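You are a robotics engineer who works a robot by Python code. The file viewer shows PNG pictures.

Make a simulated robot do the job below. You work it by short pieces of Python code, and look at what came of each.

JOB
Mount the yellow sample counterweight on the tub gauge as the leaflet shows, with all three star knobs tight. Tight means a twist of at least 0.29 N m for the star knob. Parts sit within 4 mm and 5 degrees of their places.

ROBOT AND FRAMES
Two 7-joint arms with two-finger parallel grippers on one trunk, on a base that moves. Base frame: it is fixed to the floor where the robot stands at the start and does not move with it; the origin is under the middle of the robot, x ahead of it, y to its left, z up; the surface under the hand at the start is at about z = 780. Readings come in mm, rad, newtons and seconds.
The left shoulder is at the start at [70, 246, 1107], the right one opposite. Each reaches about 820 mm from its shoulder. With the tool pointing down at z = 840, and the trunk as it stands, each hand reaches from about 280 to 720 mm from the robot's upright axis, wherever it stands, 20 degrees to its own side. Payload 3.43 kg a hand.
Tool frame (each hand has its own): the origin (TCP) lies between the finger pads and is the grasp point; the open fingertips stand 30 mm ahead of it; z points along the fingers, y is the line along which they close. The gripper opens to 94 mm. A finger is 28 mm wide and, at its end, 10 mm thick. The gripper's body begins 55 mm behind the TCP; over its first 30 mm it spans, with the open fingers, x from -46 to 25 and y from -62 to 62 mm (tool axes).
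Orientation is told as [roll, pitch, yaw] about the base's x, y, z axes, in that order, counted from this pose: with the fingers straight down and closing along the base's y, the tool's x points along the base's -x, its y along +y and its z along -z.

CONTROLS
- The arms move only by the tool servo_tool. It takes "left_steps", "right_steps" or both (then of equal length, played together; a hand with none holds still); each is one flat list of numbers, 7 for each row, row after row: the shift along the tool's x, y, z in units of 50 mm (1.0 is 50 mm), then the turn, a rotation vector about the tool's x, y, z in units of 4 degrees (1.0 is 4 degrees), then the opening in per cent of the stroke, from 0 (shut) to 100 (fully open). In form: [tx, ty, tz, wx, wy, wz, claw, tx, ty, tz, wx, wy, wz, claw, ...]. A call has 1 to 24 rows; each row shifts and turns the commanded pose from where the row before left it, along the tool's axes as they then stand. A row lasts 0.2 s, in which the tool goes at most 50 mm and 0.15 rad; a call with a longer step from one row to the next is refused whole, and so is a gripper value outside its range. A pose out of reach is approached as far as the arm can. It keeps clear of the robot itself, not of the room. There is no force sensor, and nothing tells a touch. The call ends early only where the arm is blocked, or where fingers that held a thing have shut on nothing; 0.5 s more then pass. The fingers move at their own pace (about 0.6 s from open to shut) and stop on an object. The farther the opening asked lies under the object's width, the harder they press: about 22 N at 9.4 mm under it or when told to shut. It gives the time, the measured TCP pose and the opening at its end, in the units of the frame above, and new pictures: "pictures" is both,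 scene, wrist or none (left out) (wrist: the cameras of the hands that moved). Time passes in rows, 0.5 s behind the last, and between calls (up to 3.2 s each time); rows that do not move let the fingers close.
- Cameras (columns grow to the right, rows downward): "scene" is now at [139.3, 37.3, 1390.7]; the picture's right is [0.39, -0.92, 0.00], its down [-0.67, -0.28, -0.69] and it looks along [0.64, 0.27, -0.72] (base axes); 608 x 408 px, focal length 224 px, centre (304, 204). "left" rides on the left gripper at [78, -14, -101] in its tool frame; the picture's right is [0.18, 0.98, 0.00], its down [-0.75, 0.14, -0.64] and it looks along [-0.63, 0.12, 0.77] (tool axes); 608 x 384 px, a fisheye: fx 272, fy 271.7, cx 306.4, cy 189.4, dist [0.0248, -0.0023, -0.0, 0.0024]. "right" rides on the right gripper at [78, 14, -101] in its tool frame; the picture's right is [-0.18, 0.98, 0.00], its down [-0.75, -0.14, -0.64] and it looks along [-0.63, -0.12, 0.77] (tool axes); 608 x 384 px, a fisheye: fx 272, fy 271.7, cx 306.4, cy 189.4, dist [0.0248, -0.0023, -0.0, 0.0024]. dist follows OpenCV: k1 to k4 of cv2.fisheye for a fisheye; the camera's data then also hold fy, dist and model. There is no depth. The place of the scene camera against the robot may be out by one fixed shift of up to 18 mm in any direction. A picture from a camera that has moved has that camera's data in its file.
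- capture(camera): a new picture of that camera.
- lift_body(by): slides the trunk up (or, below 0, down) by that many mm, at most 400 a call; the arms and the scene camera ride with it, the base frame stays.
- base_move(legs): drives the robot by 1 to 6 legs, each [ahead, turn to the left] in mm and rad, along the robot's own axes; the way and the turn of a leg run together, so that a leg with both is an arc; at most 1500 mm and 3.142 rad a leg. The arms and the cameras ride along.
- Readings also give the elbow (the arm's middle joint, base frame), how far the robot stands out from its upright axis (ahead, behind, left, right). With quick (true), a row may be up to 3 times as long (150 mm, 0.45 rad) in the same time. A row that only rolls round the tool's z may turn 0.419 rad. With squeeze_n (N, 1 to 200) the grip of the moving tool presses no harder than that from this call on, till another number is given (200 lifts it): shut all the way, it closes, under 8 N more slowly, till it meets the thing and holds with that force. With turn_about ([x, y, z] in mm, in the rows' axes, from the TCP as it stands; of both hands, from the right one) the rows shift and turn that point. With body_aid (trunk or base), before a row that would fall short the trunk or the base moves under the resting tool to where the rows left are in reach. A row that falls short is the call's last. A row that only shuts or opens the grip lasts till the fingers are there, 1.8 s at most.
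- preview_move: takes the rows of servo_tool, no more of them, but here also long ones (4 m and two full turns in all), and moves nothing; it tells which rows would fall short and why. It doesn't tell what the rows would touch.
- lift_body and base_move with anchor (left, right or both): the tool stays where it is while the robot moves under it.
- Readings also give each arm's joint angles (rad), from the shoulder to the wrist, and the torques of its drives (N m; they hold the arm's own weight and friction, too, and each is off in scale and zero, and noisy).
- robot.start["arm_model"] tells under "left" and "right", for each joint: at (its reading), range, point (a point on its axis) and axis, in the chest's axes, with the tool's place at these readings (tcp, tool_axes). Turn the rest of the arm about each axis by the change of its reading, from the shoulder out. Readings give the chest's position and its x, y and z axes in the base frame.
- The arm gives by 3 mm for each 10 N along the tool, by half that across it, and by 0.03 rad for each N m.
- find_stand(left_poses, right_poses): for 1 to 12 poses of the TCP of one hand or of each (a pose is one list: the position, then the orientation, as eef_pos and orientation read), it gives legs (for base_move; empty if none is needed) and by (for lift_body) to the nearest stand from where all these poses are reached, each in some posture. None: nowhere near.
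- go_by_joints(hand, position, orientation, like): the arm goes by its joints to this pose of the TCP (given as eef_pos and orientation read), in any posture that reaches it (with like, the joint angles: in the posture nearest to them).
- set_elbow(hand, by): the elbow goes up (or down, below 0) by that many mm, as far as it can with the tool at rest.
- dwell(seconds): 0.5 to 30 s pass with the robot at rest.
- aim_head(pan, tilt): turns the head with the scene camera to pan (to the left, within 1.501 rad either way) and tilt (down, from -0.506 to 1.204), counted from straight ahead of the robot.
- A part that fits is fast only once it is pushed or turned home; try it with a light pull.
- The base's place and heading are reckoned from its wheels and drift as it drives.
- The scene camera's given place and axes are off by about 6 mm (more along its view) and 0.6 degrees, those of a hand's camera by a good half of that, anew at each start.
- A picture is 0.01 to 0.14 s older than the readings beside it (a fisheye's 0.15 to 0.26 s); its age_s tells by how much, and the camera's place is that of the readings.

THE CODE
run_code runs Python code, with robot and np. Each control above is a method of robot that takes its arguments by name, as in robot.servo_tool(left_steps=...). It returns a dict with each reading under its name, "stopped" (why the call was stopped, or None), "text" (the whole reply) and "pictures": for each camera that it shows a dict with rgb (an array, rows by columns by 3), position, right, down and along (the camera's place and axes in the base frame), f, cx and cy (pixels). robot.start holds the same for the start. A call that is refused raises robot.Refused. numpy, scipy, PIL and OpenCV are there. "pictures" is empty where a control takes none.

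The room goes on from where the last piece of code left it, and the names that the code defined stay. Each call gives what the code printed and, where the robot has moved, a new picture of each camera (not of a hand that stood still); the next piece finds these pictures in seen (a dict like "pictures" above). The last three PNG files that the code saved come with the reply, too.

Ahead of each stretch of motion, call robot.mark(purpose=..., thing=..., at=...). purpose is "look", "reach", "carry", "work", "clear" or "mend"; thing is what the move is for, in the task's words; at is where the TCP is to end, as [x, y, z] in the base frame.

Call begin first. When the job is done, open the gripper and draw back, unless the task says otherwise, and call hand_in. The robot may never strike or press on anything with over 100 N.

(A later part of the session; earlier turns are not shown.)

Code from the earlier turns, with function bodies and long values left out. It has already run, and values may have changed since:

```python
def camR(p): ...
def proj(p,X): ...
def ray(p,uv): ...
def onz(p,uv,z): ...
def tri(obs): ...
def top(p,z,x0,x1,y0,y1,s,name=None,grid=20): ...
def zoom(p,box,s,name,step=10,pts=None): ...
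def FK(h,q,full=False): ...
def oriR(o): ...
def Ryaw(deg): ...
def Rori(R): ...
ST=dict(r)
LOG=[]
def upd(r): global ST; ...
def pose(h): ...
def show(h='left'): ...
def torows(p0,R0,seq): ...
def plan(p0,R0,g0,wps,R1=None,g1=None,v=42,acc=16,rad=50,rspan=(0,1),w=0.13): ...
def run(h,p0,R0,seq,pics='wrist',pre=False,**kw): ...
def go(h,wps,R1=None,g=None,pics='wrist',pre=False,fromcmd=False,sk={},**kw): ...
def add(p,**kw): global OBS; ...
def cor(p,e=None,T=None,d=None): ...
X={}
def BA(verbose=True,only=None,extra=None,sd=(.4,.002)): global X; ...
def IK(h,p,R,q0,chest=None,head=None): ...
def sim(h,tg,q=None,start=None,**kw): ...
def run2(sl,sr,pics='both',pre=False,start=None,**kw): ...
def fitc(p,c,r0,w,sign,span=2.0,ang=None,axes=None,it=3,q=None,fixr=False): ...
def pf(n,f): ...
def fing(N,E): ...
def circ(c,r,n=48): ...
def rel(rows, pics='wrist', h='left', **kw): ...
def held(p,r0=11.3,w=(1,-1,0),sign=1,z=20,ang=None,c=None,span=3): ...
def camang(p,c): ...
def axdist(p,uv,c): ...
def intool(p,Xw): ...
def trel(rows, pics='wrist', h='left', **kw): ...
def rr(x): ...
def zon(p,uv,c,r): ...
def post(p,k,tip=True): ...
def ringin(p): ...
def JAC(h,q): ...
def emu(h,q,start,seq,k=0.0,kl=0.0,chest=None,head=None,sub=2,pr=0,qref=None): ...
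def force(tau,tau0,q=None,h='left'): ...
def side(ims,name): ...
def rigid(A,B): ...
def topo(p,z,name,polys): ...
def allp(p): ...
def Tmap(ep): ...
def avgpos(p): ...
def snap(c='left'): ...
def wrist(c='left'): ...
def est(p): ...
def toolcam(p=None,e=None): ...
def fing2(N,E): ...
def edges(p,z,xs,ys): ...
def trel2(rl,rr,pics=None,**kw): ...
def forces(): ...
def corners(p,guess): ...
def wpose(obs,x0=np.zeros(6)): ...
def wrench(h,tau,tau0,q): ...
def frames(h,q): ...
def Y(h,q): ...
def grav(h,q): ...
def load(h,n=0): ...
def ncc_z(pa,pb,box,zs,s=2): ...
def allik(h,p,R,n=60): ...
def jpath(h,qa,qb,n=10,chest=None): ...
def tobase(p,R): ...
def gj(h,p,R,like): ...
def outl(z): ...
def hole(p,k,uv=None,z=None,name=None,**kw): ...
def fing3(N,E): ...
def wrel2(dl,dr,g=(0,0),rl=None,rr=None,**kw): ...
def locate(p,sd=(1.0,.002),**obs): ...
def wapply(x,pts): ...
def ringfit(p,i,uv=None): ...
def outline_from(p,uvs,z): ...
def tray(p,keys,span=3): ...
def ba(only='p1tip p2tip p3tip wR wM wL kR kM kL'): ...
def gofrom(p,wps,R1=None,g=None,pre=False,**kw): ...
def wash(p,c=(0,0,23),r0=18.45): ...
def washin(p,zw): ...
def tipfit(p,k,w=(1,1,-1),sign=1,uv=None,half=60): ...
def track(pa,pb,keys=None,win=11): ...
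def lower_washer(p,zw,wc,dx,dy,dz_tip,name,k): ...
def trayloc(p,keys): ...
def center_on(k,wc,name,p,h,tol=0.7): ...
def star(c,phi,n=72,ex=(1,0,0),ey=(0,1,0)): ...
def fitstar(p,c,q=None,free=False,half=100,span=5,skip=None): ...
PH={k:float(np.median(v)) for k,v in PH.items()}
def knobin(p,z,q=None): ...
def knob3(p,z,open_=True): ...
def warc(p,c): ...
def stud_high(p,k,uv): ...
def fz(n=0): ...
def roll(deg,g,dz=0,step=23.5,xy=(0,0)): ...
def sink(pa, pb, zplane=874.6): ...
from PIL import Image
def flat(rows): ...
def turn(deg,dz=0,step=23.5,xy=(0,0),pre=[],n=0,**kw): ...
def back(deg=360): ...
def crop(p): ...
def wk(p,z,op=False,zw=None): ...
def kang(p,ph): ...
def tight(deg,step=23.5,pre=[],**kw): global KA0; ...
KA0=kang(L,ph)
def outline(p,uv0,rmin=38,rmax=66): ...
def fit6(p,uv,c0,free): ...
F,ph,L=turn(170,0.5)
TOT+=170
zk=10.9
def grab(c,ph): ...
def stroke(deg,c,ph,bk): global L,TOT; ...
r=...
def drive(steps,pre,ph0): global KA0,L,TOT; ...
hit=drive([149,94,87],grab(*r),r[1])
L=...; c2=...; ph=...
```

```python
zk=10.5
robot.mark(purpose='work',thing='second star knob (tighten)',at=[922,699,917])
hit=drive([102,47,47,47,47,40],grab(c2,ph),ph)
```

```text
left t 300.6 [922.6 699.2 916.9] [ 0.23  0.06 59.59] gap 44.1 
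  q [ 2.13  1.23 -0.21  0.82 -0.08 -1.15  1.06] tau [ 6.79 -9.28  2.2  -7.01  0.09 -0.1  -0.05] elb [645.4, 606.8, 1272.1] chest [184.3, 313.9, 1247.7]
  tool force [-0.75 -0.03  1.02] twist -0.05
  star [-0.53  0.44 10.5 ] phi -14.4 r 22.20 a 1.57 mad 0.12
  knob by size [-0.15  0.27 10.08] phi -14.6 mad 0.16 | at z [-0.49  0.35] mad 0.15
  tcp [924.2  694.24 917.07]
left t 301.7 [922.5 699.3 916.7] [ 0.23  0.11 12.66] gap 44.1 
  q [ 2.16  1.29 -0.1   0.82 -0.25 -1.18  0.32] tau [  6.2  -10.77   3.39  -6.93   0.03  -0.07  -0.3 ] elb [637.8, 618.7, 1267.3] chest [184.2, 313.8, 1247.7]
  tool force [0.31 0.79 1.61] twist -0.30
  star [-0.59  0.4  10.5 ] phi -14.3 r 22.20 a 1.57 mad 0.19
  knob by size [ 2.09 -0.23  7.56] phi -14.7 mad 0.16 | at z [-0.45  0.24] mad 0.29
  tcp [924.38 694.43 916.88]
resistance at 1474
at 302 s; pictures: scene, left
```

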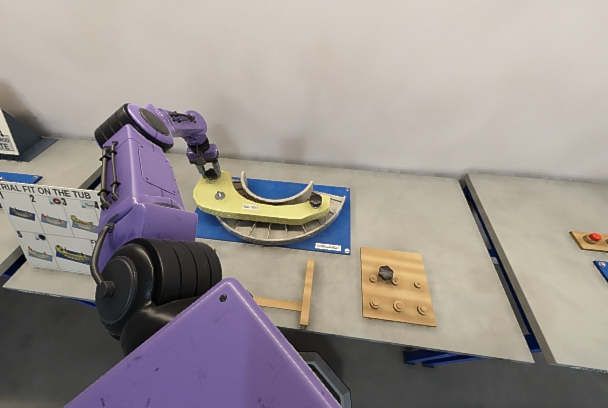

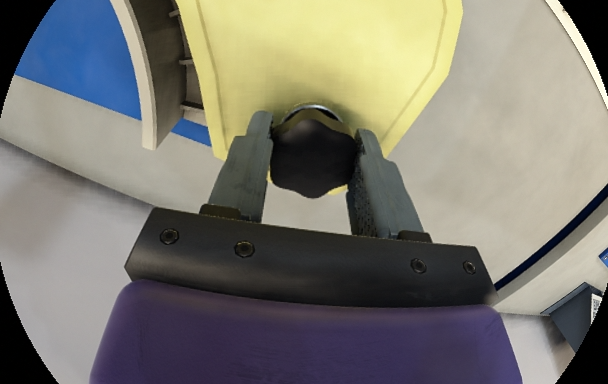

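```python
for i in range(5):
    d,L=tight(10);TOT+=10
    if LOG[-2]['left_joint torques'][6]<-0.5 or d<6: break
```

```text
left t 302.3 [922.5 699.3 916.6] [0.11 0.11 2.86] gap 44.1 
  q [ 2.18  1.31 -0.08  0.82 -0.28 -1.18  0.16] tau [  6.55 -10.14   3.75  -6.51  -0.15  -0.12  -0.26] elb [636.1, 618.1, 1264.9] chest [184.3, 314.1, 1247.7]
  tool force [0.14 0.02 1.36] twist -0.27
  star [-0.61  0.45 10.5 ] phi -14.1 r 22.20 a 1.57 mad 0.32
  knob by size [0.59 0.06 9.28] phi -15.2 mad 0.23 | at z [-0.45  0.2 ] mad 0.27
  >>> hand 10 knob turned 9.9 (mod 60) phi -15.7 tau7 -0.26 then -0.27 gap 44.1
left t 303.5 [922.6 699.4 916.6] [ 0.11  0.06 -6.82] gap 44.1 
  q [ 2.18  1.32 -0.06  0.82 -0.31 -1.19  0.01] tau [  6.12 -10.94   2.99  -6.22  -0.22  -0.37  -0.42] elb [636.9, 620.4, 1261.3] chest [184.3, 314.1, 1247.7]
  tool force [-0.97  0.16  2.09] twist -0.42
  star [-0.55  0.47 10.5 ] phi -14.4 r 22.20 a 1.57 mad 0.32
  knob by size [ 2.04 -0.19  7.67] phi -15.0 mad 0.17 | at z [-0.42  0.23] mad 0.23
  >>> hand 10 knob turned 9.6 (mod 60) phi -15.9 tau7 -0.42 then -0.29 gap 44.1
left t 304.5 [922.8 699.4 916.5] [  0.11   0.11 -16.44] gap 44.0 
  q [ 2.18  1.33 -0.03  0.82 -0.34 -1.2  -0.15] tau [  6.1  -10.48   3.38  -6.03  -0.38  -0.31  -0.56] elb [635.7, 625.7, 1263.3] chest [184.4, 314.4, 1247.7]
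  tool force [-0.22 -0.48  0.89] twist -0.57
  star [-0.35  0.4  10.5 ] phi -15.1 r 22.20 a 1.57 mad 0.30
  knob by size [ 2.29 -0.25  7.62] phi -15.6 mad 0.17 | at z [-0.22  0.3 ] mad 0.19
  >>> hand 10 knob turned 9.5 (mod 60) phi -16.1 tau7 -0.56 then -0.40 gap 44.0
at 305 s; pictures: scene, left
```

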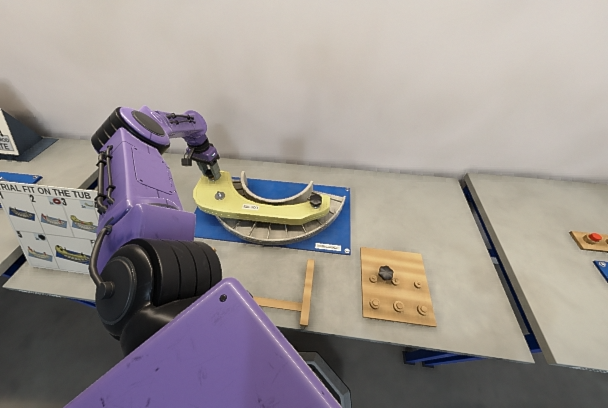

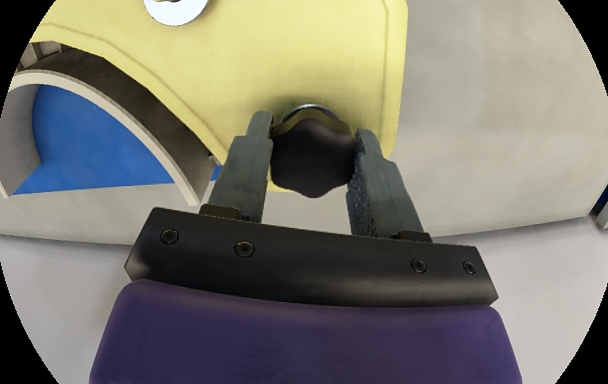

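```python
robot.mark(purpose='clear',thing='second star knob',at=[923,699,975])
trel([(0,0,0,0,0,0,68)],pics=None);L=snap();c,ph,c2=knob3(L,zk,True);K3ANG=kang(L,ph);print('knob P3 angle',K3ANG,'top',est(L)[0][2]-c2[2]);K3P=L
w=X['kL'];t=est(L)[0];print(w,PH['kL'])
for yaw in (88,-92):
    p0,R0=est(L);seq=plan(p0,R0,68,[[t[0],t[1],985],[700,260,975],w+[0,0,110],w+[0,0,50]],Ryaw(yaw),68,rad=40,rspan=(.05,.93),v=47,w=.145)
    q1,els=emu('left',ST['left_joint angles'],(p0,R0),seq);print(yaw,len(seq),q1,els[-1],els[:,1].max(),els[:,2].min())
    print(robot.preview_move(left_steps=torows(p0,R0,seq+[(w+[0,0,13],Ryaw(yaw),68)])[:168])['text'])
    s=X['p2tip'];sq=plan(seq[-1][0],seq[-1][1],0,[w+[0,0,100],[700,260,990],[s[0],s[1],996]],Ryaw(170),0,rad=40,rspan=(.05,1),v=47,w=.148)
    q2,els=emu('left',q1,seq[-1][:2],sq);print(len(sq),q2)
    pe=np.array([s[0],s[1],925]);emu('left',q2,sq[-1][:2],[(pe,Ryaw(170-a),0) for a in range(0,331,15)],pr=4)
```

```text
left t 305.6 [920.3 698.2 916.9] [  0.     0.06 -17.7 ] gap 63.9 
  q [ 2.2   1.34 -0.04  0.83 -0.35 -1.2  -0.17] tau [  7.05 -10.52   3.49  -5.57  -0.05  -0.02  -0.02] elb [631.5, 622.6, 1262.1] chest [184.2, 314.1, 1247.6]
  star [-1.71  0.87 10.5 ] phi -15.8 r 22.20 a 1.57 mad 0.27
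  knob by size [-0.72  0.57  9.5 ] phi -16.3 mad 0.15 | at z [-1.62  0.72] mad 0.18
knob P3 angle -1.4767823773252822 top 907.093395322197
[614.01  45.15 814.8 ] -16.991826185969142
88 21 [ 2.01 -0.4   0.08  1.47  0.36 -0.59  2.63] [ 514.63  204.32 1334.19] 632.5025556958703 1269.9097969406146
every row is in reach
18 [ 2.55  0.64 -0.95  1.61  0.47 -0.84  2.62]
   [833. 639. 925.] [ 2.4   0.78 -0.82  1.54  0.44 -0.7   2.58] [ 649.  530. 1374.] 0.0
   [833. 639. 925.] [ 2.58  0.9  -0.81  1.54  0.05 -0.69  1.79] [ 632.  570. 1375.] 0.0
   [833. 639. 925.] [ 2.8   1.02 -0.83  1.54 -0.32 -0.75  1.01] [ 612.  611. 1367.] 0.0
   [833. 639. 925.] [ 2.97  1.1  -0.88  1.54 -0.53 -0.82  0.12] [ 600.  635. 1355.] 14.2
   [833. 639. 925.] [ 2.97  1.1  -0.88  1.54 -0.53 -0.82 -0.93] [ 600.  635. 1355.] 14.4
   [833. 639. 925.] [ 2.97  1.1  -0.88  1.54 -0.53 -0.82 -1.98] [ 600.  635. 1355.] 14.3
   [833. 639. 925.] [ 2.97  1.1  -0.88  1.54 -0.53 -0.82 -2.5 ] [ 600.  635. 1355.] 14.3
-92 21 [ 1.88  0.01  0.51  1.47 -0.69 -0.75  0.23] [ 605.83  263.19 1310.18] 632.7175054848761 1269.9097969406146
every row is in reach
18 [ 2.97  0.9  -0.93  1.61 -0.35 -0.91 -3.  ]
   [833. 639. 925.] [ 2.97  1.09 -0.87  1.54 -0.51 -0.81 -3.  ] [ 600.  634. 1357.] 13.3
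   [833. 639. 925.] [ 2.97  1.06 -1.08  1.71 -0.95 -0.78 -3.  ] [ 595.  636. 1362.] 285.4
   [833. 639. 925.] [ 2.97  1.12 -1.34  1.76 -1.05 -0.68 -3.  ] [ 593.  649. 1344.] 502.8
   [833. 639. 925.] [ 1.43  0.26 -1.29  1.54 -1.9   1.58  1.37] [ 667.  359. 1201.] 0.0
   [833. 639. 925.] [ 1.54  0.3  -1.21  1.54 -1.97  1.45  0.37] [ 673.  367. 1230.] 0.0
   [833. 639. 925.] [ 1.68  0.35 -1.13  1.54 -2.06  1.3  -0.62] [ 678.  381. 1263.] 0.0
   [833. 639. 925.] [ 1.76  0.39 -1.08  1.54 -2.12  1.21 -1.1 ] [ 679.  391. 1282.] 0.0
at 306 s; pictures: scene, left
```

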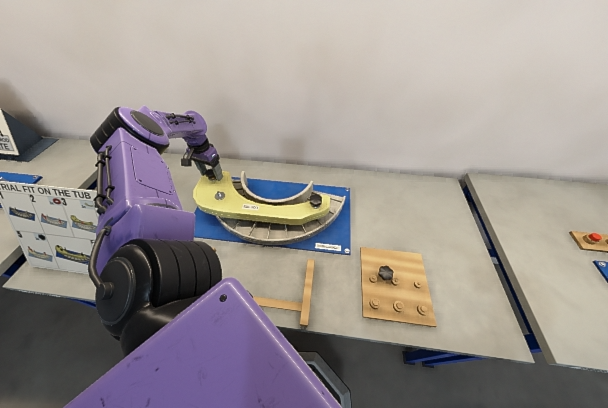

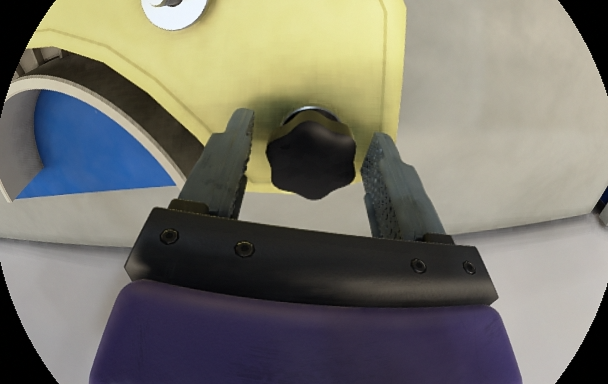

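```python
robot.mark(purpose='reach',thing='third star knob',at=[615,49,828])
L1=gofrom(L,[[t[0],t[1],985],[700,260,975],w+[0,0,115],w+[0,0,50]],Ryaw(87),68,rad=40,rspan=(.05,.93),v=47,w=.145)
if L1 is not None:
    upd(robot.dwell(seconds=0.5));L=snap();print(intool(L,w))
    f=fitstar(L,w);print(intool(L,f['c']),est(L)[0])
```

```text
rows 21 emu [ 2.01 -0.4   0.08  1.47  0.36 -0.59  2.61] elbow zmin,ymax 1270.0 633.0
left t 310.9 [617.7  48.2 866.3] [ 0.    0.17 87.32] gap 63.9 
  q [ 2.01 -0.38  0.12  1.48  0.26 -0.58  2.67] tau [14.16  3.2  -0.1  -4.26 -0.05  0.06 -0.01] elb [520.4, 205.3, 1334.6] chest [184.5, 314.8, 1249.8]
  err [3.69 3.05 1.5 ] [-0.17  0.01  0.32]
[ 0.24  1.1  51.62]
  star [612.29  46.4  814.8 ] phi -17.0 r 22.20 a 1.57 mad 0.20
[-0.91  2.89 51.61] [615.14  45.49 866.41]
at 311 s; pictures: scene, left
```

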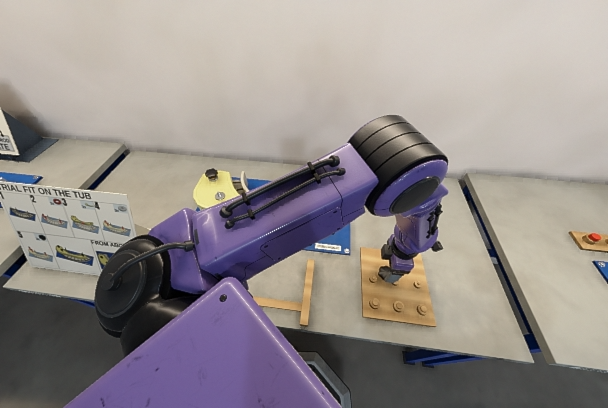

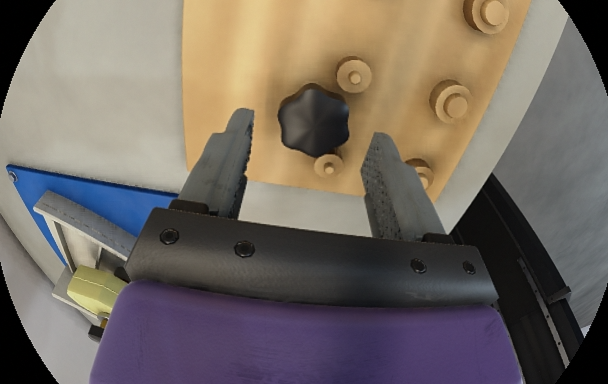

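```python
c=intool(L,f['c']);X['kL']=f['c']
print([intool(L,onz(cor(L),uv,801)) for uv in ((354,74),(328,166))])
rows=[(c[0],c[1]-.3,10,0,0,-0.6,64),(0,0,17,0,0,0,64),(0,0,11,0,0,0,64),(0,0,0,0,0,0,64)]
tx=robot.preview_move(left_steps=flat(rows))['text'];print(tx);assert 'fall short' not in tx
trel(rows,pics=None)
L=snap();z=intool(L,X['kL'])[2];c,ph,c2=knob3(L,z);print(z)
if np.hypot(*c[:2])<3 and abs(abs(ph)-15)<3 and abs(c2[2]-z)<3:
    e=(c[:2]+c2[:2])/2-[0,.3]
    trel([(e[0],e[1],0,0,0,ph-np.sign(ph)*15,60),(0,0,0,0,0,0,0)],pics=None);L=snap();zk=intool(L,X['kL'])[2];knob3(L,zk,False);print(zk)
```

```text
[array([32.94, 21.53, 65.51]), array([-38.7 ,  22.01,  65.3 ])]
every row is in reach
left t 312.4 [613.9  48.5 829.1] [ 0.11  0.11 87.72] gap 59.7 
  q [ 1.89 -0.4   0.07  1.4   0.26 -0.54  2.67] tau [14.79  2.29 -0.46 -4.73 -0.04  0.1  -0.01] elb [521.9, 202.7, 1304.5] chest [184.7, 314.7, 1249.8]
  star [ 2.75 -0.74 14.07] phi -10.5 r 22.20 a 1.57 mad 0.84
  knob by size [ 0.37 -0.3  17.92] phi -15.5 mad 0.08 | at z [ 2.69 -0.83] mad 0.91
14.065832541733977
at 312 s; pictures: scene, left
```

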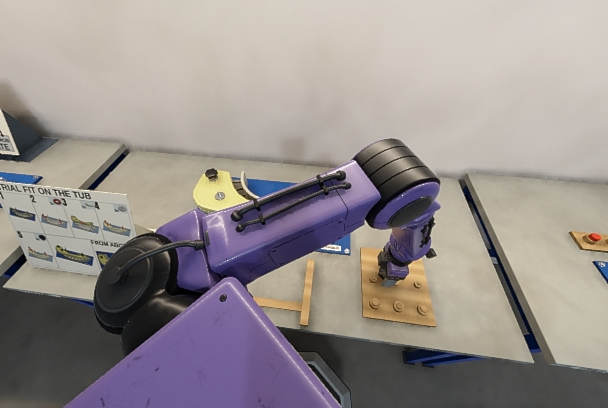

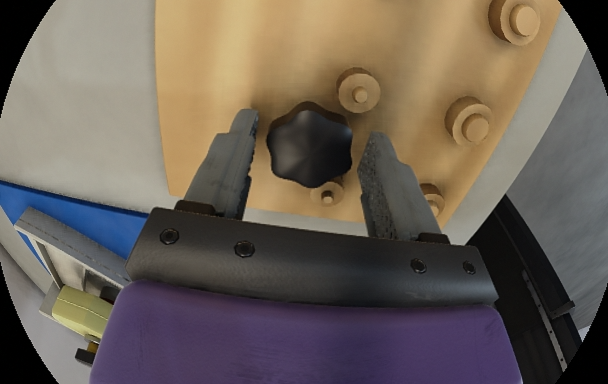

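```python
upd(robot.dwell(seconds=0.5));L=snap();c,ph,c2=knob3(L,17.0);c,ph,c2=knob3(L,c2[2])
assert np.hypot(*c2[:2])<2.5 and abs(abs(ph)-15)<3 and 12<c2[2]<19.5
rows=[(c2[0],c2[1]-.3,c2[2]-13.3,0,0,ph-np.sign(ph)*15,60),(0,0,0,0,0,0,60),(0,0,0,0,0,0,0)]
tx=robot.preview_move(left_steps=flat(rows))['text'];print(tx);assert 'fall short' not in tx
trel(rows,pics=None);L=snap();c,ph,c2=knob3(L,13.3,False);fz(0)
```

```text
star [-2.55  0.57 17.  ] phi -15.6 r 22.20 a 1.57 mad 0.46
  knob by size [ 0.29 -0.24 13.54] phi -15.6 mad 0.07 | at z [-2.59  0.32] mad 0.66
  star [ 0.33 -0.17 13.54] phi -15.8 r 22.20 a 1.57 mad 0.10
  knob by size [ 0.41 -0.26 13.4 ] phi -15.7 mad 0.09 | at z [ 0.33 -0.26] mad 0.09
every row is in reach
left t 314.3 [614.9  46.9 828.1] [ 0.11  0.29 88.69] gap 44.1 
  q [ 1.89 -0.4   0.07  1.39  0.27 -0.54  2.68] tau [15.14  2.18 -0.16 -5.02  0.06  0.11  0.02] elb [525.5, 200.3, 1303.0] chest [184.5, 314.9, 1249.8]
  star [-0.47  0.47 13.3 ] phi -14.7 r 22.20 a 1.57 mad 0.18
  knob by size [-0.18  0.37 12.79] phi -14.9 mad 0.08 | at z [-0.5   0.37] mad 0.11
  tool force [-1.02 -0.49 -0.33] twist -0.00
at 314 s; pictures: scene, left
```

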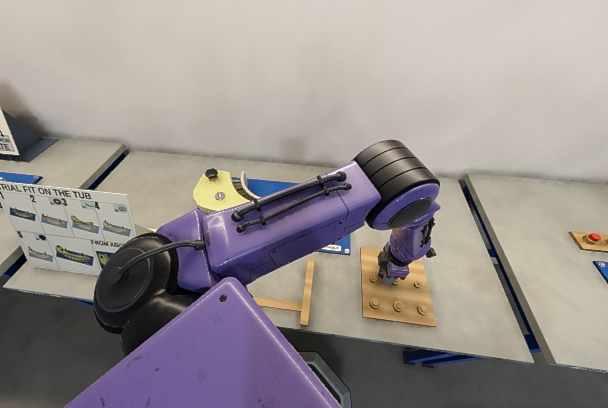

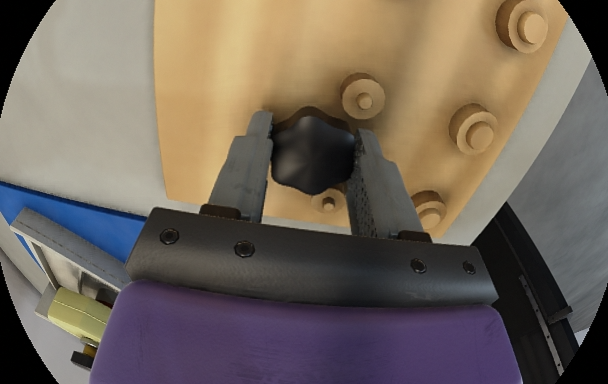

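```python
zk=13.0;s=X['p2tip'];t=est(L)[0]
robot.mark(purpose='carry',thing='third star knob',at=[832,643,996])
L1=gofrom(L,[[t[0],t[1],930],[700,260,992],[s[0],s[1],996]],Ryaw(175),0,rad=40,rspan=(.08,1),v=47,w=.148)
if L1 is not None:
    upd(robot.dwell(seconds=0.5));L=snap();c,ph,c2=knob3(L,zk,False);print(est(L)[0],proj(cor(L),s));zoom(L,(260,60,370,160),8,'z.png',pts=proj(cor(L),s))
    print(robot.preview_move(left_steps=flat([(0,0,35,0,0,0,0),(0,0,36,0,0,0,0)]+roll(330,0)))['text'])
```

```text
rows 19 emu [ 2.56  0.65 -0.95  1.61  0.45 -0.83  2.72] elbow zmin,ymax 1312.0 518.0
left t 318.7 [830.7 644.2 999.3] [ -0.23   0.   175.15] gap 44.1 
  q [ 2.53  0.62 -0.97  1.61  0.53 -0.85  2.67] tau [  7.85 -11.44  -1.84  -6.44   0.08  -0.05   0.03] elb [626.9, 510.2, 1420.7] chest [183.7, 315.5, 1250.1]
  err [-2.31  5.3   3.3 ] [ 0.23 -0.02  0.15]
  star [-0.39  0.38 13.  ] phi -14.9 r 22.20 a 1.57 mad 0.10
  knob by size [-0.31  0.41 12.97] phi -14.9 mad 0.07 | at z [-0.32  0.42] mad 0.07
[832.65 639.45 998.61] [309.4   95.81]
every row is in reach
at 319 s; pictures: scene, left, z.png
```

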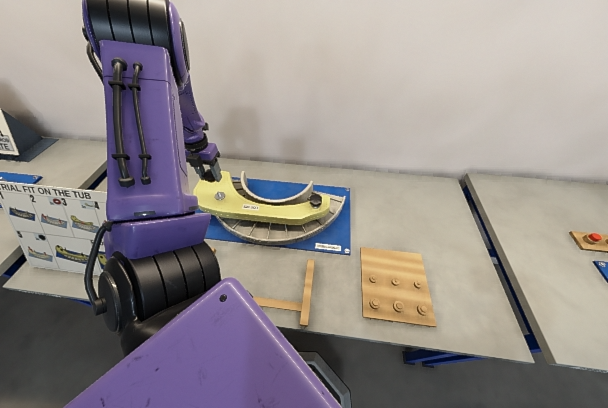

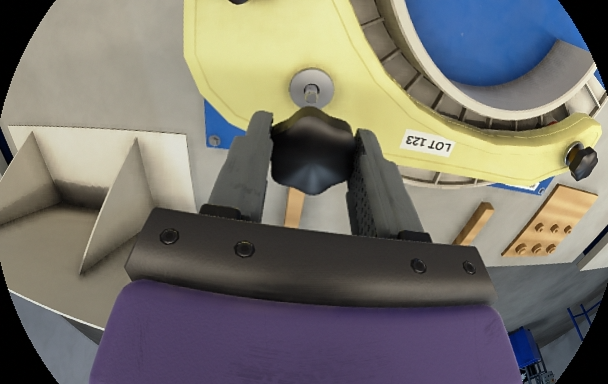

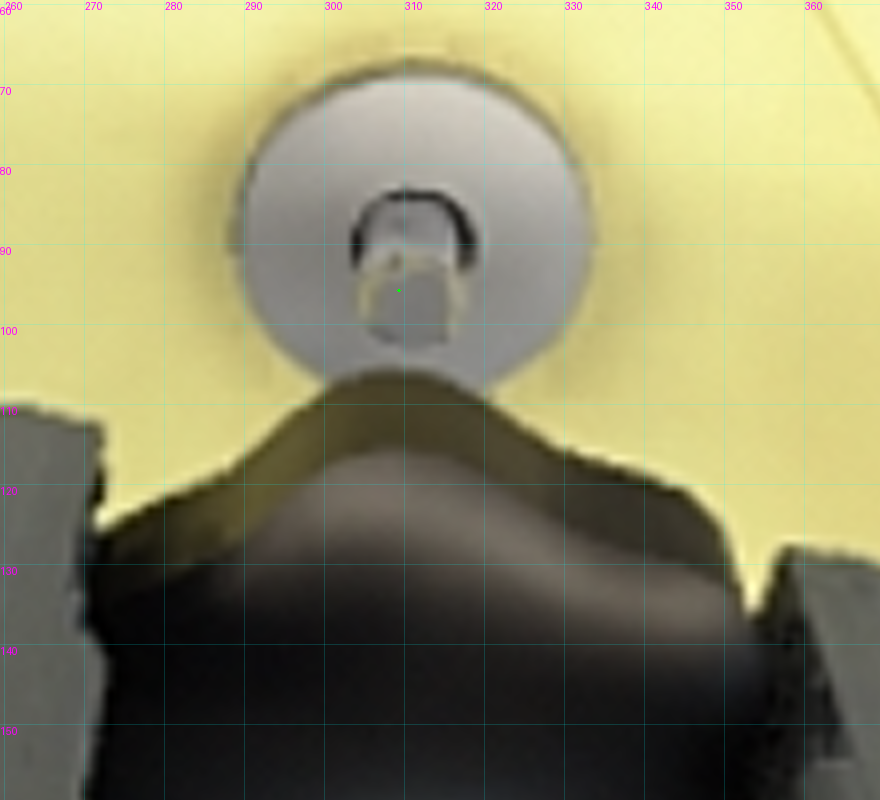

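```python
s,off=stud_high(L,'p2tip',(311.0,97.7));ck=np.array([-0.3,0.4,0])
d=intool(L,s)-ck-[0,0,zk+32];print(d,off)
trel([(d[0],d[1],d[2]*.25,0,0,0,0),(0,0,d[2]*.4,0,0,0,0),(0,0,d[2]*.25,0,0,0,0),(0,0,d[2]*.1,0,0,0,0)],pics=None)
fz(1);L=snap();f=warc(L,s-off);print(f['c'],f['mad'],f['n'],'stud in tool',intool(L,f['c']+off),'by pose',intool(L,s))
```

```text
stud [831.57 637.5  899.  ] washer [832.04 637.18 880.3 ] 0.08720253900767005 in tool [-0.89  2.44 99.61]
[-0.59  2.04 54.61] [-0.47  0.32 18.7 ]
left t 320.3 [832.7 642.7 943.9] [ -0.23   0.   175.15] gap 44.1 
  q [ 2.42  0.74 -0.87  1.56  0.49 -0.73  2.65] tau [  7.91 -10.93  -1.28  -5.43   0.03   0.1   -0.06] elb [644.1, 524.2, 1388.1] chest [183.8, 315.7, 1250.6]
  tool force [-0.49 -0.47  0.65] twist -0.05
[832.6  638.16 880.3 ] 0.09680750151337136 49 stud in tool [-1.4  -0.13 45.36] by pose [-1.87  0.9  45.36]
at 321 s; pictures: scene, left
```

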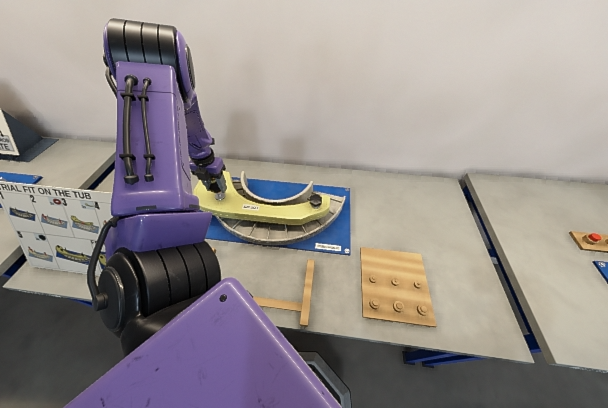

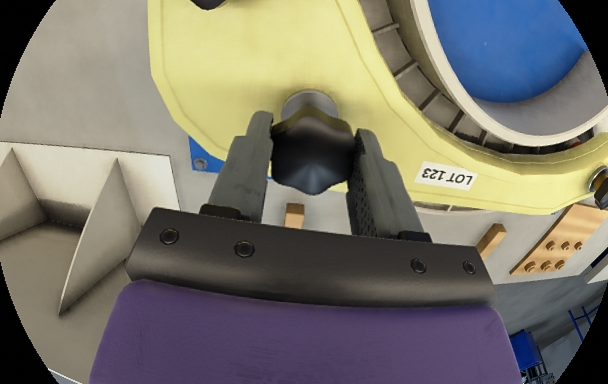

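```python
robot.mark(purpose='carry',thing='third star knob',at=[832,643,926])
trel([(-1.2,-0.5,1.5,0,0,0,0),(0,0,3,0,0,0,0),(0,0,4,0,0,0,0)],pics=None);F=fz(0)
if F[2]>-4:
    trel([(0,0,5,0,0,0,0),(0,0,3.5,0,0,0,0),(0,0,2.5,0,0,0,0)],pics=None);F=fz(1)
L=snap();knob3(L,zk,False);print(est(L)[0])
print(robot.preview_move(left_steps=flat(roll(330,0,0.6)))['text'])
```

```text
left t 321.7 [830.6 643.  935. ] [ -0.23   0.   175.15] gap 44.1 
  q [ 2.41  0.75 -0.85  1.55  0.48 -0.72  2.64] tau [  7.76 -10.76  -1.13  -5.44  -0.03   0.1    0.03] elb [646.1, 525.7, 1379.6] chest [184.0, 315.7, 1250.6]
  tool force [-0.68 -0.22 -0.33] twist -0.01
left t 322.7 [831.4 642.6 926.1] [ -0.23   0.23 175.21] gap 44.1 
  q [ 2.38  0.77 -0.84  1.54  0.48 -0.7   2.63] tau [ 6.16 -8.95 -1.14 -3.64 -0.2  -0.52 -0.01] elb [649.2, 529.7, 1375.7] chest [184.9, 315.0, 1248.3]
  tool force [ 2.49 -1.14 -2.7 ] twist -0.05
  star [-0.18  0.3  13.  ] phi -14.7 r 22.20 a 1.57 mad 0.20
  knob by size [-0.05  0.33 12.99] phi -14.9 mad 0.16 | at z [-0.06  0.33] mad 0.16
[832.26 638.45 925.86]
every row is in reach
at 323 s; pictures: scene, left
```

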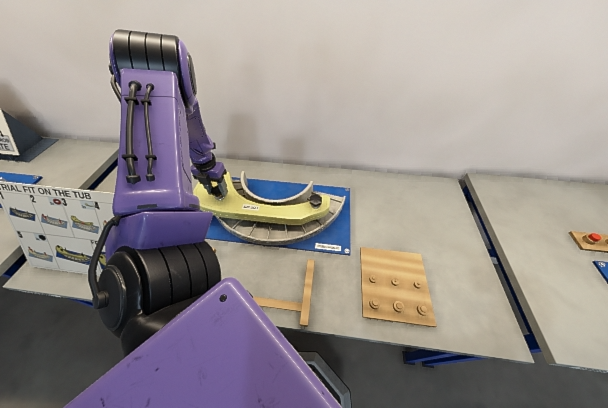

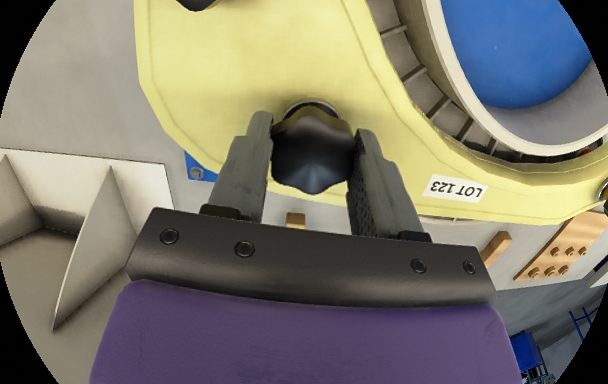

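```python
robot.mark(purpose='work',thing='third star knob (screw down)',at=[832,643,924])
F,ph,L=turn(172,1.0,xy=(0.3,0));TOT=172
if np.hypot(*F[:2])<7 and abs(F[3])<.2 and ST['left_joint angles'][0]<2.85:
    F,ph,L=turn(94,0);TOT+=94
```

```text
left t 325.2 [830.7 643.2 926.1] [ 0.06 -0.23  3.55] gap 44.1 
  q [ 2.73  0.98 -0.83  1.54 -0.2  -0.72  0.1 ] tau [  5.26 -12.55   2.39  -4.58  -0.14  -0.27  -0.09] elb [616.5, 599.7, 1373.9] chest [183.2, 314.7, 1247.8]
  tool force [-1.07  0.65 -1.68] twist -0.14
  star [-0.02  0.44 13.  ] phi -14.4 r 22.20 a 1.57 mad 0.30
  knob by size [-0.35  0.42 13.44] phi -14.9 mad 0.18 | at z [0.02 0.32] mad 0.20
  tcp [832.88 638.86 925.61]
left t 326.5 [830.7 643.3 925.7] [  0.11   0.06 -90.81] gap 44.1 
  q [ 2.73  0.99 -0.83  1.53 -0.21 -0.72 -1.54] tau [  5.55 -12.69   1.6   -4.35   0.02  -0.25  -0.11] elb [615.7, 600.2, 1373.2] chest [183.0, 314.5, 1249.5]
  tool force [ 0.93  1.15 -1.78] twist -0.11
  star [-0.18  0.33 13.  ] phi -14.6 r 22.20 a 1.57 mad 0.18
  knob by size [-0.21  0.33 13.14] phi -15.2 mad 0.18 | at z [-0.1   0.31] mad 0.17
  tcp [832.47 638.45 924.97]
at 327 s; pictures: scene, left
```

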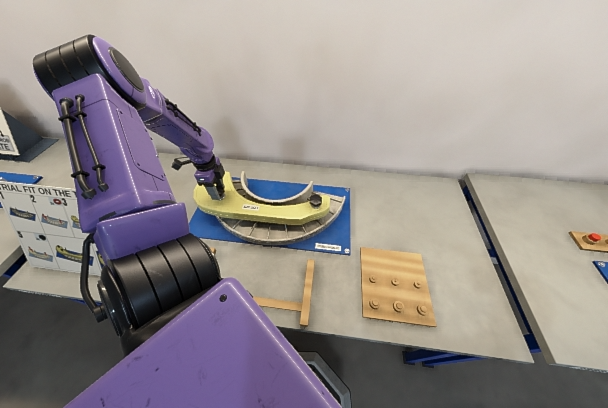

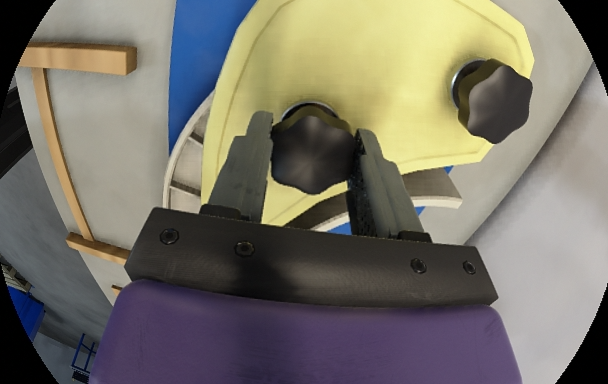

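```python
F,ph,L=turn(66,0);TOT+=66
if abs(F[3])<.22 and not ST['stopped']:
    rows=[(0,0,0,0,0,0,66)]*2+roll(-330,66);tx=robot.preview_move(left_steps=flat(rows))['text'];print(tx);assert 'fall short' not in tx
    trel(rows,pics=None);upd(robot.dwell(seconds=0.5));L=snap();c,ph,c2=knob3(L,zk-1,True);print(est(L)[0],'top',est(L)[0][2]-c2[2])
```

```text
left t 327.7 [831.1 642.3 923.2] [   0.06    0.06 -156.65] gap 44.1 
  q [ 2.81  1.02 -0.84  1.54 -0.33 -0.74 -2.61] tau [  4.91 -12.91   2.25  -3.49   0.1   -0.38   0.02] elb [611.9, 615.0, 1366.2] chest [185.1, 315.2, 1247.3]
  tool force [ 2.78 -0.25 -1.72] twist -0.00
  star [-0.2   0.32 13.  ] phi -14.7 r 22.20 a 1.57 mad 0.13
  knob by size [-0.31  0.35 13.23] phi -15.2 mad 0.14 | at z [-0.14  0.33] mad 0.14
  tcp [832.59 637.41 923.86]
every row is in reach
left t 331.8 [830.5 641.9 923.9] [ -0.23  -0.23 173.32] gap 62.0 
  q [ 1.99  0.53 -0.96  1.53  1.28 -0.96  2.27] tau [ 9.1  -5.76 -4.94 -3.95 -0.06  0.12 -0.02] elb [674.5, 439.2, 1327.8] chest [185.0, 315.3, 1247.2]
  star [-0.83  0.37 12.  ] phi 18.1 r 22.20 a 1.57 mad 0.28
  knob by size [-0.74 -0.13 11.95] phi 15.5 mad 0.17 | at z [-0.78 -0.12] mad 0.16
[832.1  637.49 923.15] top 911.1998292954014
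at 332 s; pictures: scene, left
```

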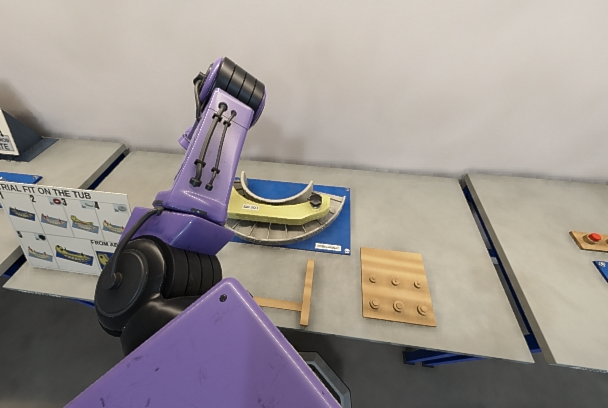

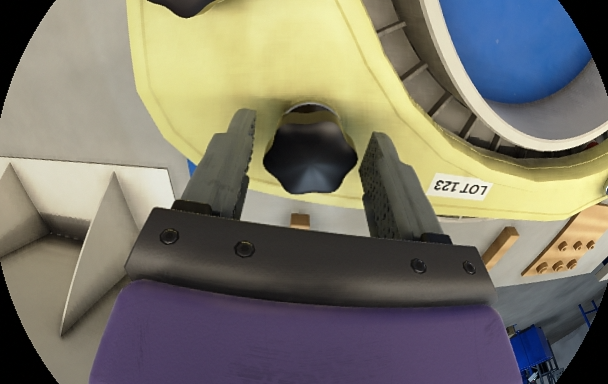

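```python
zk=12.0
def rback(bk):
    global L
    rows=[(0,0,0.7,0,0,0,66),(0,0,0,0,0,0,66)]+roll(-bk,66);tx=robot.preview_move(left_steps=flat(rows))['text'];assert 'fall short' not in tx,tx
    trel(rows,pics=None);upd(robot.dwell(seconds=0.5));L=snap();c,ph,c2=knob3(L,zk,True)
    if abs(c2[2]-zk)>1.8: c2=c
    print('TOT',TOT,'top',est(L)[0][2]-c2[2]);return c2,ph
r=(c2,ph)
for i in range(2):
    tx=robot.preview_move(left_steps=flat(roll(330,0,0.7)))['text'];assert 'fall short' not in tx,tx
    if drive([330],grab(*r),r[1]): break
    r=rback(330)
    if np.hypot(*r[0][:2])>2.5 or ST['left_elbow'][1]<420: break
```

```text
left t 336.2 [831.6 643.4 922.2] [  -0.06    0.29 -157.39] gap 43.9 
  q [ 2.81  1.02 -0.84  1.54 -0.33 -0.73 -2.62] tau [  5.83 -15.02   1.64  -5.01  -0.18  -0.32  -0.08] elb [613.6, 613.4, 1365.5] chest [183.7, 315.3, 1248.8]
  tool force [1.21 1.4  2.42] twist -0.09
  star [-0.79  0.49 12.  ] phi 15.3 r 22.20 a 1.57 mad 0.12
  knob by size [-0.62  0.37 11.8 ] phi 14.7 mad 0.16 | at z [-0.78  0.39] mad 0.17
  tcp [832.96 638.27 921.85]
free at 662
left t 340.4 [832.4 642.7 922.4] [ -0.17  -0.17 172.92] gap 62.1 
  q [ 1.98  0.52 -0.96  1.53  1.31 -0.97  2.25] tau [ 9.03 -4.75 -5.33 -4.14 -0.03  0.12  0.01] elb [676.3, 435.6, 1327.2] chest [184.7, 314.9, 1248.8]
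  star [-0.21  0.86 12.  ] phi -14.7 r 22.20 a 1.57 mad 0.20
  knob by size [-0.17  0.9  12.1 ] phi -15.1 mad 0.15 | at z [-0.08  0.88] mad 0.16
TOT 662 top 909.9812354956528
left t 345.1 [831.1 642.7 922.3] [  -0.06    0.17 -157.33] gap 44.3 
  q [ 2.77  1.02 -0.83  1.53 -0.3  -0.73 -2.64] tau [  5.73 -16.58   2.94  -6.06  -0.08  -0.11   0.12] elb [616.1, 609.3, 1367.4] chest [184.8, 315.3, 1248.8]
  tool force [0.53 0.8  5.92] twist 0.08
  star [-0.2   0.35 12.  ] phi -15.3 r 22.20 a 1.57 mad 0.11
  knob by size [-0.36  0.39 12.24] phi -15.2 mad 0.14 | at z [-0.17  0.38] mad 0.17
  tcp [832.5  638.51 921.19]
free at 992
left t 349.8 [832.  642.1 921.3] [ -0.34  -0.11 172.98] gap 62.2 
  q [ 1.97  0.52 -0.96  1.53  1.31 -0.97  2.25] tau [ 9.58 -5.26 -5.15 -3.7   0.   -0.02 -0.02] elb [680.4, 434.9, 1324.2] chest [184.7, 315.1, 1248.5]
  star [-0.13  0.39 12.  ] phi 16.7 r 22.20 a 1.57 mad 0.32
  knob by size [-0.56  0.08 12.62] phi 15.0 mad 0.15 | at z [-0.04 -0.04] mad 0.21
TOT 992 top 908.9690605345514
at 350 s; pictures: scene
```

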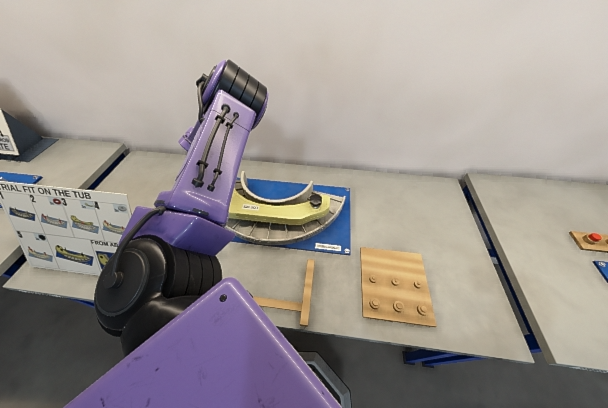

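```python
zk=12.4
hit=drive([219,111],grab(*r),r[1])
if not hit:
    r=rback(270);zk=float(np.clip(r[0][2],11.5,13.5));assert np.hypot(*r[0][:2])<3
    robot.mark(purpose='work',thing='third star knob (tighten)',at=[832,643,919])
    hit=drive([102,47,23.5,23.5,23.5],grab(*r),r[1])
```

```text
left t 353.3 [831.2 643.2 920.9] [  0.06   0.11 -46.29] gap 44.1 
  q [ 2.38  0.79 -0.82  1.53  0.46 -0.69 -1.22] tau [  7.17 -11.04  -1.06  -5.     0.08  -0.24   0.11] elb [650.7, 529.6, 1372.0] chest [183.7, 314.3, 1248.1]
  tool force [0.11 1.86 1.8 ] twist 0.08
  star [-0.59  0.69 12.4 ] phi 16.2 r 22.20 a 1.57 mad 0.22
  knob by size [-0.62  0.41 12.45] phi 14.9 mad 0.15 | at z [-0.58  0.39] mad 0.14
  tcp [832.26 638.89 920.34]
left t 354.8 [831.7 643.  920.4] [  -0.11    0.29 -157.05] gap 44.1 
  q [ 2.75  1.   -0.82  1.54 -0.26 -0.71 -2.67] tau [  5.95 -14.03   2.13  -4.09   0.11  -0.6   -0.06] elb [619.9, 605.9, 1364.8] chest [184.8, 315.9, 1248.9]
  tool force [ 3.98 -0.3   3.14] twist -0.07
  star [-0.67  0.51 12.4 ] phi 15.5 r 22.20 a 1.57 mad 0.11
  knob by size [-0.57  0.39 12.28] phi 14.9 mad 0.16 | at z [-0.66  0.4 ] mad 0.16
  tcp [833.19 638.57 919.51]
free at 1322
left t 358.3 [831.1 642.9 918.6] [  0.    -0.34 112.87] gap 61.9 
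  q [ 2.04  0.57 -0.92  1.53  1.18 -0.9   1.24] tau [ 8.83 -6.45 -4.78 -4.1   0.06  0.07 -0.01] elb [674.4, 452.9, 1335.0] chest [184.5, 315.1, 1248.3]
  star [-0.5   0.79 12.4 ] phi -14.8 r 22.20 a 1.57 mad 0.10
  knob by size [ 0.04  0.57 11.75] phi -15.2 mad 0.12 | at z [-0.48  0.66] mad 0.15
TOT 1322 top 907.1947338723865
left t 360.6 [831.2 642.7 918.2] [ 0.17 -0.34 11.06] gap 44.0 
  q [ 2.22  0.69 -0.85  1.53  0.8  -0.75 -0.41] tau [ 7.69 -8.87 -2.74 -5.26 -0.17 -0.04  0.03] elb [664.6, 496.0, 1358.8] chest [184.1, 314.8, 1247.5]
  tool force [-0.29 -0.03  0.35] twist -0.02
  star [-0.11  0.52 11.75] phi -15.0 r 22.20 a 1.57 mad 0.20
  knob by size [ 1.5   0.09 10.  ] phi -15.2 mad 0.24 | at z [-0.04  0.34] mad 0.23
  tcp [832.92 638.23 918.47]
left t 361.4 [831.2 642.9 918. ] [  0.17   0.   -35.64] gap 44.0 
  q [ 2.33  0.76 -0.83  1.53  0.56 -0.7  -1.1 ] tau [  6.94 -10.31  -1.72  -5.4   -0.24  -0.27  -0.16] elb [655.1, 520.3, 1366.8] chest [184.3, 314.7, 1247.2]
  tool force [-0.5   0.81  1.11] twist -0.19
  star [-0.29  0.42 11.75] phi -14.6 r 22.20 a 1.57 mad 0.33
  knob by size [ 2.46 -0.24  8.77] phi -15.2 mad 0.16 | at z [-0.09  0.32] mad 0.17
  tcp [832.64 637.56 918.33]
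resistance at 1471
at 361 s; pictures: scene, left
```

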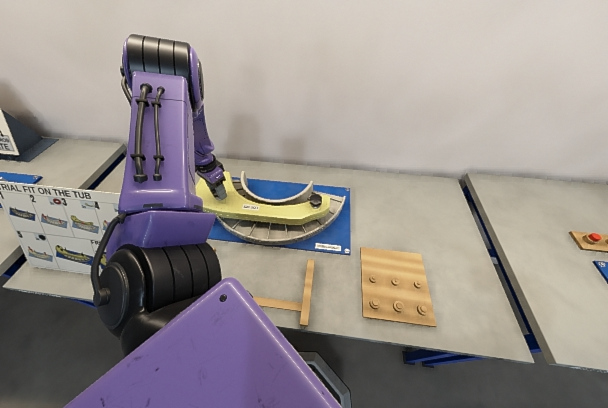

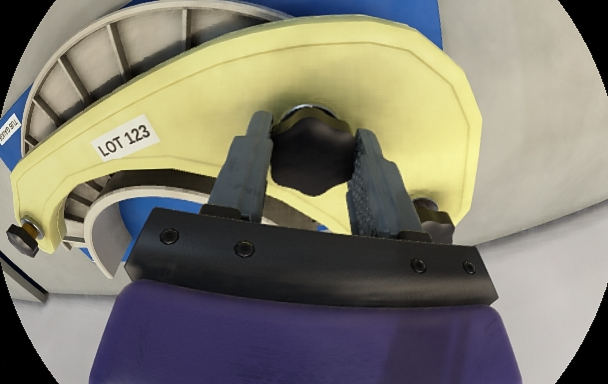

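```python
for dg in (23,10,8,8,8):
    d,L=tight(dg);TOT+=dg
    if LOG[-2]['left_joint torques'][6]<-0.5 or d<dg*.6: break
```

```text
left t 362.0 [831.1 642.8 917.9] [  0.17   0.17 -57.98] gap 44.0 
  q [ 2.39  0.81 -0.81  1.53  0.41 -0.68 -1.4 ] tau [  7.73 -10.79  -1.01  -5.63  -0.39   0.11  -0.41] elb [649.7, 537.9, 1368.9] chest [184.3, 314.6, 1247.2]
  tool force [ 0.33 -1.8  -1.46] twist -0.44
  star [-0.16  0.47 11.75] phi -15.1 r 22.20 a 1.57 mad 0.18
  knob by size [ 0.25  0.16 11.3 ] phi -15.9 mad 0.17 | at z [-0.09  0.22] mad 0.17
  >>> hand 23 knob turned 22.2 (mod 60) phi -16.2 tau7 -0.41 then -0.24 gap 44.0
left t 363.2 [831.1 642.8 917.9] [  0.17   0.06 -67.72] gap 44.0 
  q [ 2.42  0.82 -0.81  1.53  0.34 -0.68 -1.53] tau [  6.93 -10.71  -0.19  -5.55  -0.57  -0.32  -0.54] elb [644.7, 543.9, 1371.6] chest [184.3, 314.7, 1247.2]
  tool force [ 0.11  0.06 -0.91] twist -0.58
  star [-0.23  0.39 11.75] phi -15.5 r 22.20 a 1.57 mad 0.10
  knob by size [ 0.63  0.12 10.73] phi -15.7 mad 0.20 | at z [-0.21  0.24] mad 0.19
  >>> hand 10 knob turned 9.8 (mod 60) phi -16.2 tau7 -0.54 then -0.31 gap 44.0
at 364 s; pictures: scene, left
```

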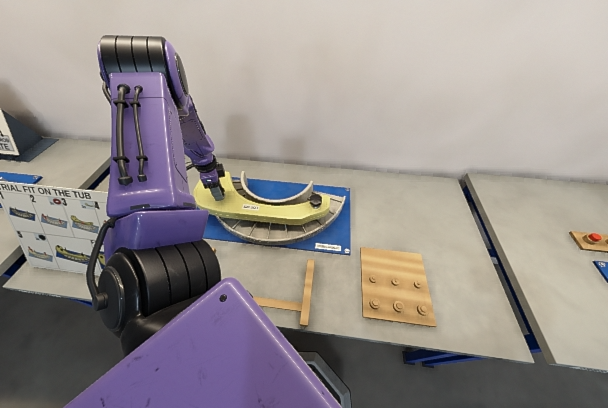

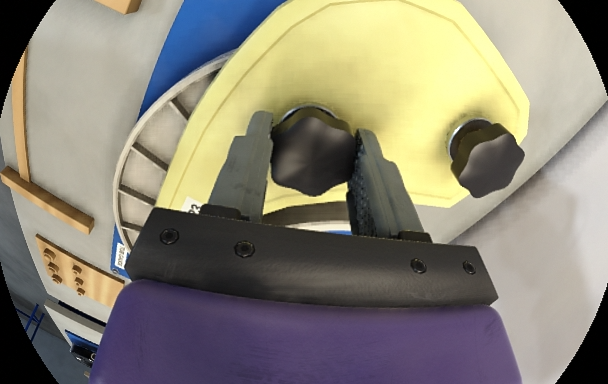

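```python
f=fitstar(L,[924.3,694.3,906.6]);print('P3 knob angle now',f['phi'],'was',K3ANG)
robot.mark(purpose='clear',thing='third star knob',at=[740,470,1030])
trel([(0,0,0,0,0,0,70)],pics=None);L=snap();c,ph,c2=knob3(L,zk,True);K2ANG=kang(L,ph);print('knob P2 angle',K2ANG,KA0,'top',est(L)[0][2]-c2[2])
t=est(L)[0]
L1=gofrom(L,[[t[0],t[1],1000],[740,470,1030]],None,70,rad=35,v=42)
if L1 is not None:
    upd(robot.dwell(seconds=1.0));L=snap();S=snap('scene')
    Image.fromarray(L['rgb']).resize((1216,768),Image.BICUBIC).save('cur.png');zoom(S,(160,140,380,270),6,'sc.png',step=50)
```

```text
star [924.46 692.99 906.6 ] phi -2.1 r 22.20 a 1.57 mad 0.09
P3 knob angle now -2.128155235362101 was -1.4767823773252822
left t 364.2 [831.3 642.7 917.8] [  0.23   0.29 -69.04] gap 66.2 
  q [ 2.42  0.83 -0.81  1.53  0.34 -0.68 -1.54] tau [  6.86 -11.19  -0.46  -5.57   0.    -0.03   0.04] elb [646.7, 542.4, 1372.0] chest [184.4, 314.6, 1247.2]
  star [-0.19  0.43 11.75] phi -16.4 r 22.20 a 1.57 mad 0.11
  knob by size [ 0.23  0.29 11.19] phi -16.6 mad 0.17 | at z [-0.22  0.37] mad 0.16
knob P2 angle -52.395043560722804 -52.04472213423038 top 906.7043999797816
  rows 9 emu [ 2.71  0.19 -0.72  2.18  0.45 -0.62 -1.33] elbow zmin,ymax 1378.0 538.0
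left t 366.4 [ 739.1  475.6 1031.7] [  0.34   0.34 -69.04] gap 66.2 
  q [ 2.72  0.2  -0.73  2.18  0.44 -0.61 -1.33] tau [ 8.7  -5.83 -0.59 -5.2   0.01 -0.07  0.08] elb [548.3, 425.0, 1490.4] chest [184.3, 314.6, 1247.6]
  err [-0.9  5.6  1.7] [ 0.09 -0.09  0.35]
at 367 s; pictures: scene, left, cur.png, sc.png
```

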